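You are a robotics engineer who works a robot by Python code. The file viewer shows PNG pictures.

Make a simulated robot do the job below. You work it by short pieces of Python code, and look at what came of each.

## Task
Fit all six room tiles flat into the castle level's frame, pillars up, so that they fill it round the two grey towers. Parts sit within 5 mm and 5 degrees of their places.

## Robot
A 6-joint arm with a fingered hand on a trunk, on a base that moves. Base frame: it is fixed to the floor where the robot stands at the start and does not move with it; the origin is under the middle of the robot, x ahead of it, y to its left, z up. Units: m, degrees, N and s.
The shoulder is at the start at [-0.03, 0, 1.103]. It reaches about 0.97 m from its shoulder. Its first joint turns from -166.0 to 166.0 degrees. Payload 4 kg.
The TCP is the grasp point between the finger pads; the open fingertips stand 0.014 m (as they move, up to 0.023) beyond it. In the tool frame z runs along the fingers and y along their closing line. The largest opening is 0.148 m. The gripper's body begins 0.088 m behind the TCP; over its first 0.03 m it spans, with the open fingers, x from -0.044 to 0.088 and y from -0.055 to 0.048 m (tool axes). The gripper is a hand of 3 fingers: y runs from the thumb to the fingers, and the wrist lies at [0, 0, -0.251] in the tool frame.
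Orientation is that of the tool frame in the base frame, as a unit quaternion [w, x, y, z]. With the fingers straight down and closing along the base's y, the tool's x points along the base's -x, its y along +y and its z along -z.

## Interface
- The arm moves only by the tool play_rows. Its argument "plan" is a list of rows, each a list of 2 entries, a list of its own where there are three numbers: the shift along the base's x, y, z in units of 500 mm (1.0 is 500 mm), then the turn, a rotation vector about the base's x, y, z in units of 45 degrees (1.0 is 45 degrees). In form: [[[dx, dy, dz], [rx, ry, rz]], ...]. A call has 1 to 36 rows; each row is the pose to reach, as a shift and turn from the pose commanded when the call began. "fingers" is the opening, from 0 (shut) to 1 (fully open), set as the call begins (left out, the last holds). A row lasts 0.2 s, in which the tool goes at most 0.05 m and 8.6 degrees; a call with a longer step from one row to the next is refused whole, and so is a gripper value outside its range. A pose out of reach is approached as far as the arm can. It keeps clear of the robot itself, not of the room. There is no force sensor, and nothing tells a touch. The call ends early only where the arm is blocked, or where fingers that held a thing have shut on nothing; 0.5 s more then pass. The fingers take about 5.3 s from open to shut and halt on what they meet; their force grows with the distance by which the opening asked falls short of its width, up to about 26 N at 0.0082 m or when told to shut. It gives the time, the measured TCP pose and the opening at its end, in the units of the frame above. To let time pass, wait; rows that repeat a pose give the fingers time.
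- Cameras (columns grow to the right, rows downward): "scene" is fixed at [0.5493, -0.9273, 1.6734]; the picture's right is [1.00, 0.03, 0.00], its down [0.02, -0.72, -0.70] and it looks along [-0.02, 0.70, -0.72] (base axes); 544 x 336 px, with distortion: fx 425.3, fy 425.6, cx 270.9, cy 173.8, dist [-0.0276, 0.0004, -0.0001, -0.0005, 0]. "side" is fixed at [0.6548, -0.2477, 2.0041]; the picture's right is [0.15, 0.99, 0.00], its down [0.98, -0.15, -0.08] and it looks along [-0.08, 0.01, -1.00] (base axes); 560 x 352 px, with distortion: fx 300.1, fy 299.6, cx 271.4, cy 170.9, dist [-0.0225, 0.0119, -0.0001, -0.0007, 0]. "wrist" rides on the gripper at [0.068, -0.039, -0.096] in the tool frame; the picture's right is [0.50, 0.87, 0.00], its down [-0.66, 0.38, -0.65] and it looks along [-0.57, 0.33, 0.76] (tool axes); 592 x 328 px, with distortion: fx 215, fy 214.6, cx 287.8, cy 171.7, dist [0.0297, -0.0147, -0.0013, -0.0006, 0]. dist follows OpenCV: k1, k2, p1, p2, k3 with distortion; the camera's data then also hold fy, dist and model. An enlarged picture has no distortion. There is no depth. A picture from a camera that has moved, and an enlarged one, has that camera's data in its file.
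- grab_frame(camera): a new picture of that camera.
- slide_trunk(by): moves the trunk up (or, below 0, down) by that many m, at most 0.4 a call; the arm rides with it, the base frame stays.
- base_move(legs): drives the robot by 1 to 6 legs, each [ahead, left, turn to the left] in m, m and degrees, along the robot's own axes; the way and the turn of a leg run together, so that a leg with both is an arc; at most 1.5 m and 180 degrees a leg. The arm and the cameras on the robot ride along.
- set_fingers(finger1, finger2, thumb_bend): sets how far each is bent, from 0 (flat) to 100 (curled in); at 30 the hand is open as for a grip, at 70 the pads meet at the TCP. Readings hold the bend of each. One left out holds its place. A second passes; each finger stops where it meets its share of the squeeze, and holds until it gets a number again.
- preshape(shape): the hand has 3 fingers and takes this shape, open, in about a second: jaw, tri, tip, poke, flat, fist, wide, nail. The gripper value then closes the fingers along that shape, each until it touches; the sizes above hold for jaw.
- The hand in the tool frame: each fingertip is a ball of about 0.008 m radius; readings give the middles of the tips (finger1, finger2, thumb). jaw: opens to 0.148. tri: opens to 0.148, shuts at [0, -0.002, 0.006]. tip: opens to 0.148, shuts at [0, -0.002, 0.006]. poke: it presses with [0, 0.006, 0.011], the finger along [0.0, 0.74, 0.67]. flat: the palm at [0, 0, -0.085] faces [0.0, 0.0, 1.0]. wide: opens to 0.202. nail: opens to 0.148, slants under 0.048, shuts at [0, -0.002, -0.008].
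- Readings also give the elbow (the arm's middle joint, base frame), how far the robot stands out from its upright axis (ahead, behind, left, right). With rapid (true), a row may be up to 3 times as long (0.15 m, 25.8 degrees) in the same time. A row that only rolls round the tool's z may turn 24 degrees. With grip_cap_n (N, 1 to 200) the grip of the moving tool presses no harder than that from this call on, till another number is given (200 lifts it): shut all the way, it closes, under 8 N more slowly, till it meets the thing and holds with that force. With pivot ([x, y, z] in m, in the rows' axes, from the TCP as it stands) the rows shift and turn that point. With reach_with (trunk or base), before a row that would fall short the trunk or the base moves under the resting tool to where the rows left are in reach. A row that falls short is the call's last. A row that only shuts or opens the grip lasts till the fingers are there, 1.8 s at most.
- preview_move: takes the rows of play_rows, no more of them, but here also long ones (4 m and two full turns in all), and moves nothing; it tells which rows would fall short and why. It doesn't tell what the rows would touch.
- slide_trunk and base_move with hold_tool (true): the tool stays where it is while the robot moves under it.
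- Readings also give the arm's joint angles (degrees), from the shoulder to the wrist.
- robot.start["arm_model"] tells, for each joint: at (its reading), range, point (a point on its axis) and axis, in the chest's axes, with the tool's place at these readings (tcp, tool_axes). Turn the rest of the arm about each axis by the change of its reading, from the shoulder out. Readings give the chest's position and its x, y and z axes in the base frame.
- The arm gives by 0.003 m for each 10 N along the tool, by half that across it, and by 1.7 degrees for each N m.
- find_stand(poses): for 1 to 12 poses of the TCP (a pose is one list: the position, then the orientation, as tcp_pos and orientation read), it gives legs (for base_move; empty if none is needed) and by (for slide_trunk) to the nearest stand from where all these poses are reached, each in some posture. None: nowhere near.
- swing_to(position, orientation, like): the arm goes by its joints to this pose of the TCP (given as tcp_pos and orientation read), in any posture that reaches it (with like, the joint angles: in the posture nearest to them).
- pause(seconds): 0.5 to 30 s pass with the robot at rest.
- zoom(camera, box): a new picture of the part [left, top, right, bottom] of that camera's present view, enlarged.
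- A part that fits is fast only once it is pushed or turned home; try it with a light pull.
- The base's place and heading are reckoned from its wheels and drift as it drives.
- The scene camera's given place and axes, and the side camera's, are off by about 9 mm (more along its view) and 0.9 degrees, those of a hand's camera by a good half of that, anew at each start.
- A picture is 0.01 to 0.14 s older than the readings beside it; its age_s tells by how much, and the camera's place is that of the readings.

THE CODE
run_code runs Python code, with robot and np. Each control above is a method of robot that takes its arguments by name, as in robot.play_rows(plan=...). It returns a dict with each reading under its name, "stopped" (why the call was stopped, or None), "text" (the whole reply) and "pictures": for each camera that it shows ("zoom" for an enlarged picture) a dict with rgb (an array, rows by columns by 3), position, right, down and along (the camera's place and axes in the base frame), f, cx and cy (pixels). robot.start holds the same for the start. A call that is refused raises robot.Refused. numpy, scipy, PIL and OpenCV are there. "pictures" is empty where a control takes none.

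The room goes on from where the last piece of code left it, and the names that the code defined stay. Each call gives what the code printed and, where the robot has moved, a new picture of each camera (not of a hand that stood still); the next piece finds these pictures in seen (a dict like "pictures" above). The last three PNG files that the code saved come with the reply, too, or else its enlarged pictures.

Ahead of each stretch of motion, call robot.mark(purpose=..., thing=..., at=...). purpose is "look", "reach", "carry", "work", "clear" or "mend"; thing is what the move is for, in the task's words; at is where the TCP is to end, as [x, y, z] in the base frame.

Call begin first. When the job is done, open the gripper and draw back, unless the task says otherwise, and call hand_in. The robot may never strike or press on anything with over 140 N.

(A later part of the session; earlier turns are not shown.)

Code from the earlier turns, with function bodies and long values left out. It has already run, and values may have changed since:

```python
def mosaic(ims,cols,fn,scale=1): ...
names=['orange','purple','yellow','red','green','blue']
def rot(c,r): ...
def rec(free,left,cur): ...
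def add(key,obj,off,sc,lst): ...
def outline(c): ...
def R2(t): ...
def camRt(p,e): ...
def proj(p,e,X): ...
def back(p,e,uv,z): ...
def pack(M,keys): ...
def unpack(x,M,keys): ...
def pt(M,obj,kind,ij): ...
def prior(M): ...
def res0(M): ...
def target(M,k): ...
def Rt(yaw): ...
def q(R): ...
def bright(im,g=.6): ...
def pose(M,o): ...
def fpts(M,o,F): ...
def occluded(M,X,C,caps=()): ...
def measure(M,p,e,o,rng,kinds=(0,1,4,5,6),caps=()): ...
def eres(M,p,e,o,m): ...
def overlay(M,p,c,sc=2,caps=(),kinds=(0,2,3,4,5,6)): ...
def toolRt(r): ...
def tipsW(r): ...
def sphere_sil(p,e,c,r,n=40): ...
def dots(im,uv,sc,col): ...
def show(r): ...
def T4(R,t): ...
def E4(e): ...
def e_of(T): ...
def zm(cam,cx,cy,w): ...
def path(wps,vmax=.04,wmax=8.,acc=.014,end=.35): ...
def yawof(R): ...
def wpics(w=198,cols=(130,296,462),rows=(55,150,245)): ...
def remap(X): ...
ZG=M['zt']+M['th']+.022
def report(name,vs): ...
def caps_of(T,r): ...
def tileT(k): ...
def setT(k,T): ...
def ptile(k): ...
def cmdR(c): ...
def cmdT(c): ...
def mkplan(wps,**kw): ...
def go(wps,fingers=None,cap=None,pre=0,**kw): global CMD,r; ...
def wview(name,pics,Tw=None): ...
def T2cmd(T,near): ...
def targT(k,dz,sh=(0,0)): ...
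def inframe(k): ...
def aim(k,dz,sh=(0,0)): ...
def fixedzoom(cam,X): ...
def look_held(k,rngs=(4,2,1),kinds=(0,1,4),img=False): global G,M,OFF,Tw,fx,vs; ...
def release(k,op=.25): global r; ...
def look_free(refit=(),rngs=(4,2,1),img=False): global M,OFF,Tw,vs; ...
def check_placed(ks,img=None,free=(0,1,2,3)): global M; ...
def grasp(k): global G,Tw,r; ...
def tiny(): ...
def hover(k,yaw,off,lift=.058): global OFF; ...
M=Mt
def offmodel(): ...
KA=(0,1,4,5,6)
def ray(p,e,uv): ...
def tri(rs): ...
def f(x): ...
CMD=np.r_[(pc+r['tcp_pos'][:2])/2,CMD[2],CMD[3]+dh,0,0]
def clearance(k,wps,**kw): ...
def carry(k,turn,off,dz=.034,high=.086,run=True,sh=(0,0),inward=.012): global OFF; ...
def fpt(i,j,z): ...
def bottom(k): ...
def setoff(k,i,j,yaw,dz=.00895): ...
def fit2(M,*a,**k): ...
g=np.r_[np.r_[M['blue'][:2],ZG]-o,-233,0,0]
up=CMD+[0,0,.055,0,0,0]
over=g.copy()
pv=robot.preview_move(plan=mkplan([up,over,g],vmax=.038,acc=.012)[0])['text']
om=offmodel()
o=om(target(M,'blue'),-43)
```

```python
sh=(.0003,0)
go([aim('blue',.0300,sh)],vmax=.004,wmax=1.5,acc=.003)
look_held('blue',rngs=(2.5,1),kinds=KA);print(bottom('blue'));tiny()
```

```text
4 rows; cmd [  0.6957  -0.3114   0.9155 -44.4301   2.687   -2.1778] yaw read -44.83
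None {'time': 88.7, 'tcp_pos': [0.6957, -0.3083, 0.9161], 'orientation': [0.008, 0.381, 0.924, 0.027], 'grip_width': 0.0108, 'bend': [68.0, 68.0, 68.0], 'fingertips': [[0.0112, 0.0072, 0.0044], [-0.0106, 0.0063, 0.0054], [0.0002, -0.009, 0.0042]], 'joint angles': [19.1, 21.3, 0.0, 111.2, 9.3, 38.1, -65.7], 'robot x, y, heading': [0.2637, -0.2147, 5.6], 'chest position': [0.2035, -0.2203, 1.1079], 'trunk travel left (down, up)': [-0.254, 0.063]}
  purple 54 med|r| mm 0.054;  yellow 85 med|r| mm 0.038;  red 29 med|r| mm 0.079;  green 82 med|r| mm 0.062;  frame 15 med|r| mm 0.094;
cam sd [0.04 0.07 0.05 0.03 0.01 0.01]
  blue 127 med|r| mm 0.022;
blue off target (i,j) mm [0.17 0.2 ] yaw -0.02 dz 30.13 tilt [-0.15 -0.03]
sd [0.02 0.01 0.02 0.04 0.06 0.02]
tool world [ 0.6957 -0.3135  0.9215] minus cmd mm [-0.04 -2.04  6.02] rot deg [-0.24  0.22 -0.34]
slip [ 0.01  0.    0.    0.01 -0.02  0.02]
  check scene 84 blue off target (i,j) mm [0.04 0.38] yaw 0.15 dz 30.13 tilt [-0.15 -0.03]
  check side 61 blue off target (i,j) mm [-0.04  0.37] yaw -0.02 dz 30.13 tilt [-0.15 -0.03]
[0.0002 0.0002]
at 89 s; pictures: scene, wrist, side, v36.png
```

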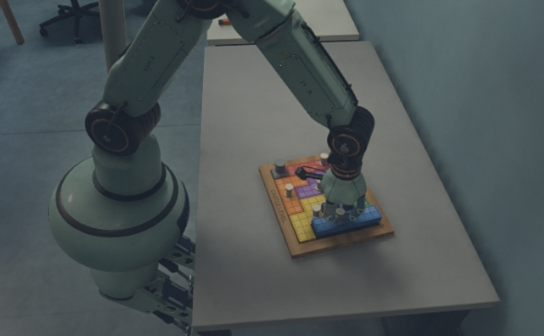

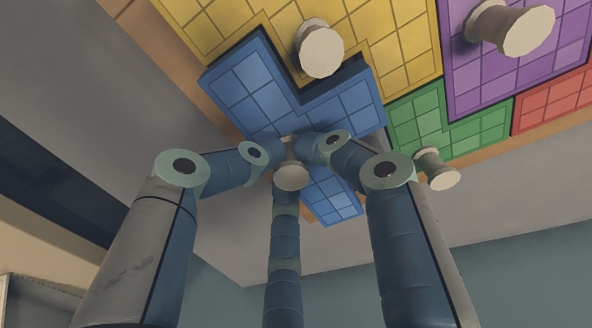

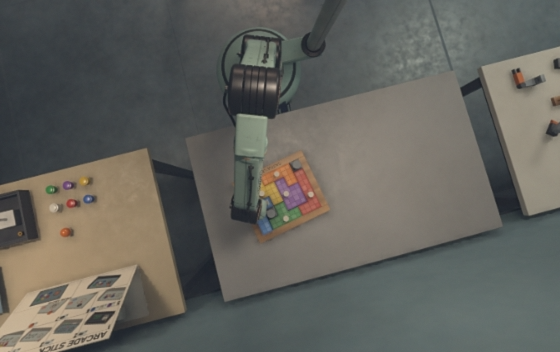

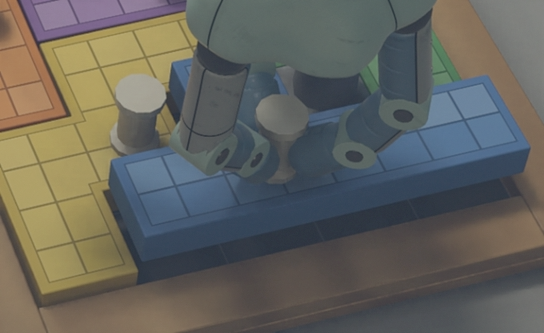

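```python
go([CMD+[0,0,-.0098,0,0,0]],vmax=.004,acc=.004)
look_held('blue',rngs=(2.5,1),kinds=KA);print(bottom('blue'));tiny()
```

```text
4 rows; cmd [  0.6957  -0.3114   0.9057 -44.4301   2.687   -2.1778] yaw read -44.83
None {'time': 89.8, 'tcp_pos': [0.695, -0.3096, 0.9056], 'orientation': [0.008, 0.381, 0.924, 0.027], 'grip_width': 0.0108, 'bend': [68.0, 68.0, 68.0], 'fingertips': [[0.0112, 0.0072, 0.0044], [-0.0106, 0.0063, 0.0054], [0.0002, -0.009, 0.0042]], 'joint angles': [19.1, 22.4, 0.0, 111.6, 9.6, 36.8, -66.1], 'robot x, y, heading': [0.2637, -0.2147, 5.6], 'chest position': [0.2036, -0.2203, 1.1079], 'trunk travel left (down, up)': [-0.254, 0.063]}
  purple 45 med|r| mm 0.080;  yellow 91 med|r| mm 0.046;  red 20 med|r| mm 0.133;  green 80 med|r| mm 0.068;  frame 16 med|r| mm 0.088;
cam sd [0.05 0.07 0.04 0.03 0.02 0.01]
  blue 132 med|r| mm 0.023;
blue off target (i,j) mm [-0.36 -0.1 ] yaw 0.04 dz 20.19 tilt [-0.12 -0.03]
sd [0.02 0.01 0.02 0.04 0.06 0.02]
tool world [ 0.6952 -0.3139  0.9116] minus cmd mm [-0.47 -2.52  5.88] rot deg [-0.21  0.22 -0.3 ]
slip [-0.02 -0.02  0.    0.    0.01  0.03]
  check scene 83 blue off target (i,j) mm [-0.53  0.12] yaw 0.15 dz 20.19 tilt [-0.12 -0.03]
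  check side 58 blue off target (i,j) mm [-0.63  0.17] yaw 0.00 dz 20.19 tilt [-0.12 -0.03]
[-0.0004 -0.0001]
at 90 s; pictures: scene, wrist, side, v37.png
```

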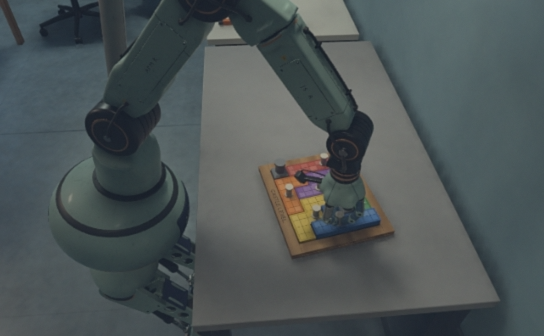

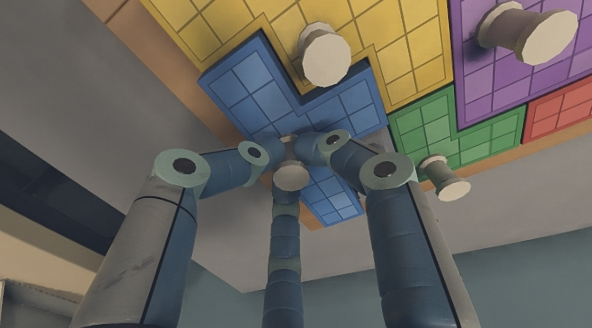

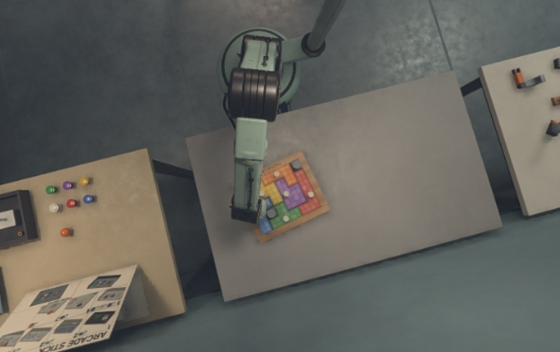

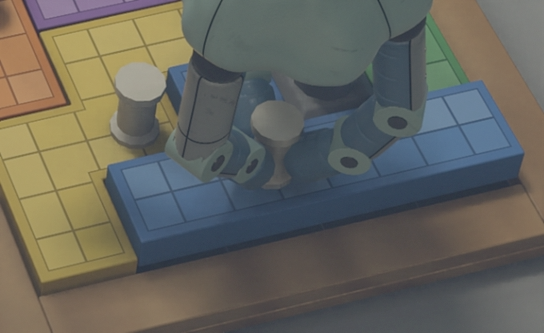

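```python
d=R2(M['frame'][2])@np.array([.0002,.0003])
go([CMD+[*d,-.002,0,0,0],CMD+[*d,-.0119,0,0,0]],vmax=.004,acc=.004)
look_held('blue',rngs=(2.5,1),kinds=KA);print(bottom('blue'));tiny()
```

```text
5 rows; cmd [  0.6958  -0.3111   0.8938 -44.4301   2.687   -2.1778] yaw read -44.83
None {'time': 91.0, 'tcp_pos': [0.6952, -0.3087, 0.8936], 'orientation': [0.008, 0.381, 0.924, 0.027], 'grip_width': 0.0108, 'bend': [68.0, 68.0, 68.0], 'fingertips': [[0.0112, 0.0072, 0.0044], [-0.0106, 0.0063, 0.0054], [0.0002, -0.009, 0.0042]], 'joint angles': [18.9, 23.7, 0.0, 111.7, 9.9, 35.3, -66.4], 'robot x, y, heading': [0.2637, -0.2147, 5.6], 'chest position': [0.2035, -0.2203, 1.1079], 'trunk travel left (down, up)': [-0.254, 0.063]}
  purple 42 med|r| mm 0.055;  yellow 84 med|r| mm 0.043;  red 9 med|r| mm 0.154;  green 77 med|r| mm 0.063;  frame 21 med|r| mm 0.051;
cam sd [0.04 0.05 0.03 0.02 0.01 0.01]
  blue 123 med|r| mm 0.028;
blue off target (i,j) mm [0.21 0.41] yaw 0.09 dz 8.89 tilt [-0.02  0.18]
sd [0.03 0.01 0.02 0.04 0.06 0.03]
tool world [ 0.6956 -0.3133  0.9002] minus cmd mm [-0.18 -2.26  6.37] rot deg [-0.22  0.17 -0.29]
slip [-0.   -0.06  0.09 -0.18 -0.22  0.04]
  check scene 84 blue off target (i,j) mm [0.08 0.57] yaw 0.18 dz 8.89 tilt [-0.02  0.18]
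  check side 58 blue off target (i,j) mm [-0.02  0.59] yaw 0.04 dz 8.89 tilt [-0.02  0.18]
[0.0002 0.0004]
at 91 s; pictures: scene, wrist, side, v38.png
```

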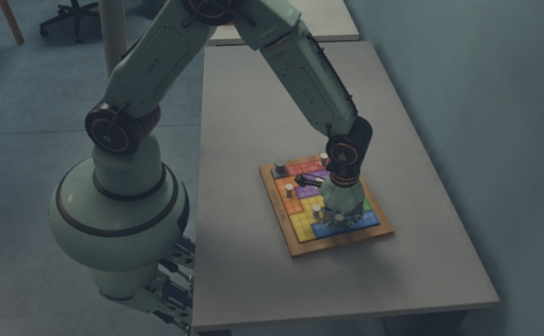

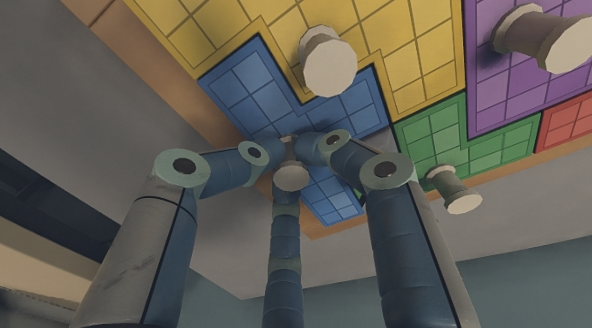

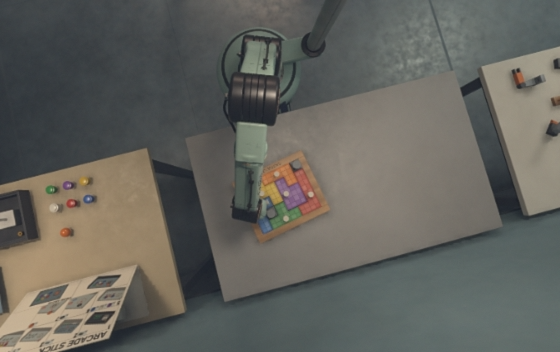

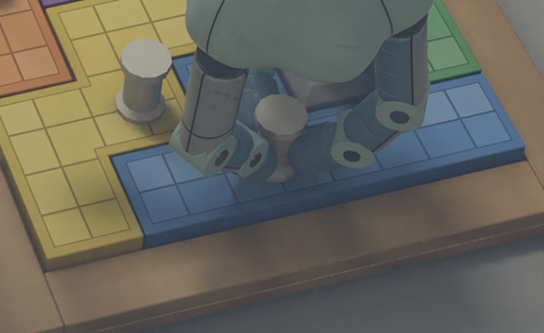

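```python
end=np.array([.57,-.46,1.07,CMD[3],0,0]);up=CMD+[0,0,.085,0,0,0]
pv=robot.preview_move(plan=mkplan([up,end],vmax=.025,acc=.012)[0])['text'];print(pv)
assert pv.startswith('every row')
release('blue')
robot.mark(purpose='clear',thing='blue room tile',at=[float(v) for v in end[:3]])
go([up,end],fingers=1.,vmax=.018,acc=.012)
check_placed(names,free=(0,1,2,3,4,5))
mosaic([bright(zm('side',281,196,170)['rgb'],.75),bright(zm('scene',325,200,190)['rgb'],.75)],1,'final.png',2)
```

```text
every row is in reach
fingertips at the last pose, as now bent (base frame): [[0.567, -0.446, 1.065], [0.583, -0.461, 1.065], [0.564, -0.465, 1.066]]
None {'time': 92.2, 'tcp_pos': [0.6949, -0.3099, 0.8929], 'orientation': [0.009, 0.381, 0.924, 0.027], 'grip_width': 0.0375, 'bend': [60.0, 60.0, 60.0], 'fingertips': [[0.0227, 0.0134, 0.0054], [-0.0231, 0.0125, 0.0056], [-0.0002, -0.0252, 0.0056]], 'joint angles': [18.9, 23.8, 0.0, 111.8, 10.0, 35.1, -66.4], 'robot x, y, heading': [0.2637, -0.2147, 5.6], 'chest position': [0.2036, -0.2203, 1.1079], 'trunk travel left (down, up)': [-0.254, 0.063]}
18 rows; cmd [  0.57    -0.46     1.07   -44.4301   0.       0.    ] yaw read -44.67
None {'time': 96.2, 'tcp_pos': [0.5705, -0.4588, 1.0702], 'orientation': [0.001, 0.38, 0.925, 0.002], 'grip_width': 0.1475, 'bend': [30.0, 30.0, 30.0], 'fingertips': [[0.0713, 0.0405, 0.0057], [-0.0705, 0.0409, 0.0059], [0.0003, -0.0813, 0.0061]], 'joint angles': [44.8, 3.1, 0.0, 111.5, 7.3, 59.4, -87.9], 'robot x, y, heading': [0.2637, -0.2147, 5.6], 'chest position': [0.2036, -0.2203, 1.1079], 'trunk travel left (down, up)': [-0.254, 0.063]}
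  orange 539 med|r| mm 0.049;  purple 1051 med|r| mm 0.048;  yellow 1068 med|r| mm 0.056;  red 724 med|r| mm 0.058;  green 766 med|r| mm 0.048;  blue 853 med|r| mm 0.050;  frame 508 med|r| mm 0.231;
orange off target (i,j) mm [-0.62  0.28] yaw 0.08 dz 8.09 tilt [-0.87  0.13]
purple off target (i,j) mm [-0.76  0.42] yaw -0.07 dz 8.88 tilt [0.04 0.03]
yellow off target (i,j) mm [0.01 0.64] yaw 0.56 dz 8.79 tilt [-0.15  0.08]
red off target (i,j) mm [-0.08  0.46] yaw 0.40 dz 8.97 tilt [ 0.16 -0.04]
green off target (i,j) mm [0.4  0.92] yaw -0.09 dz 8.87 tilt [-0.05  0.01]
blue off target (i,j) mm [0.04 0.68] yaw 0.08 dz 8.79 tilt [-0.05  0.07]
picture shifts (mrad) [array([ 0.08, -0.12]), array([-0.11,  0.25]), array([ 0.09, -0.05]), array([0.06, 0.3 ]), array([-0.03, -0.1 ]), array([0.06, 0.28]), array([ 0.17, -0.05]), array([-0.04,  0.29]), array([-0.02, -0.02]), array([-0.03,  0.29]), array([-0.11, -0.07]), array([0.06, 0.3 ])]
at 96 s; pictures: scene, wrist, side, final.png
```

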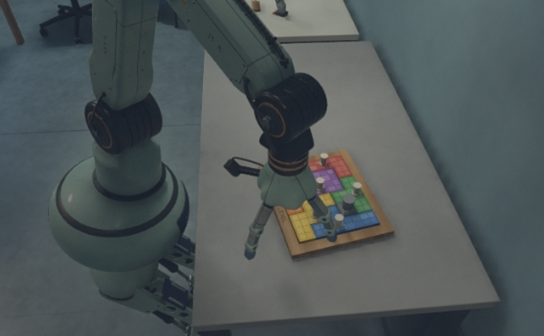

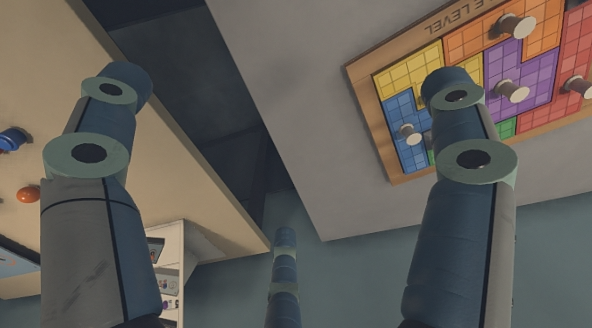

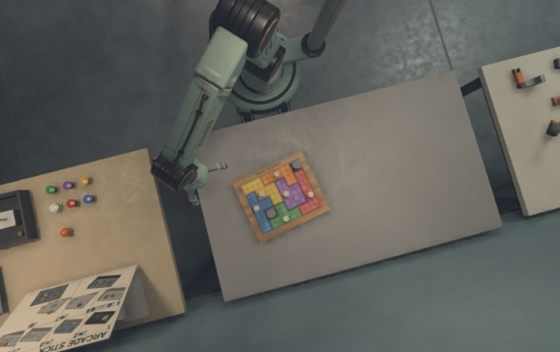

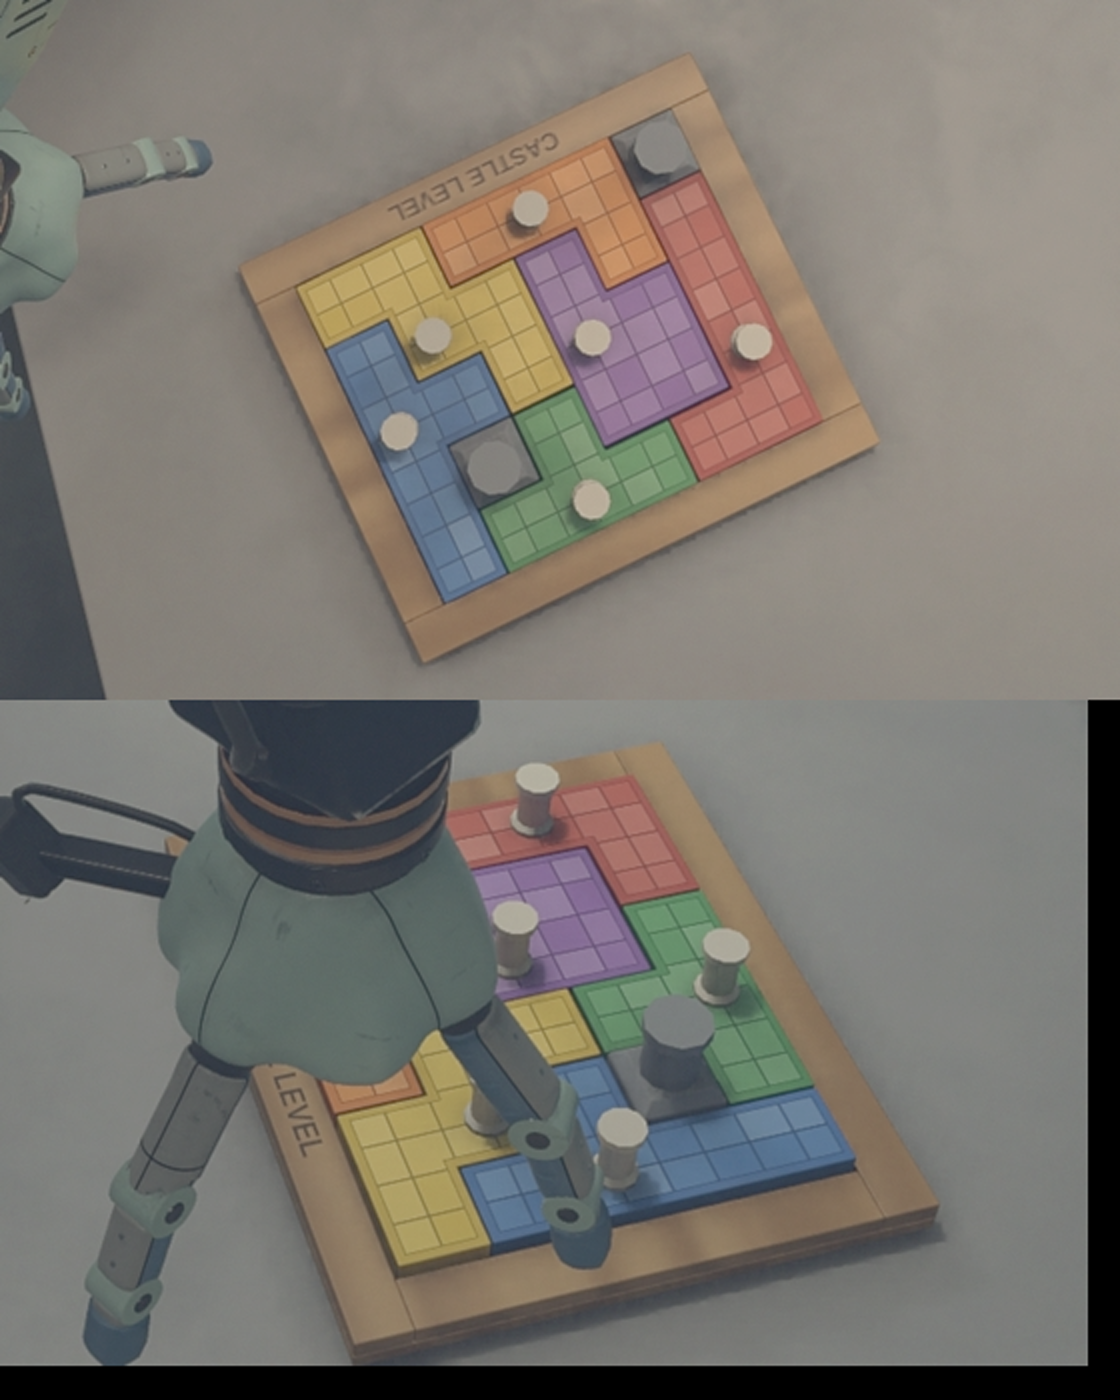

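Request:
hand_in()

```text
Handed in.
```

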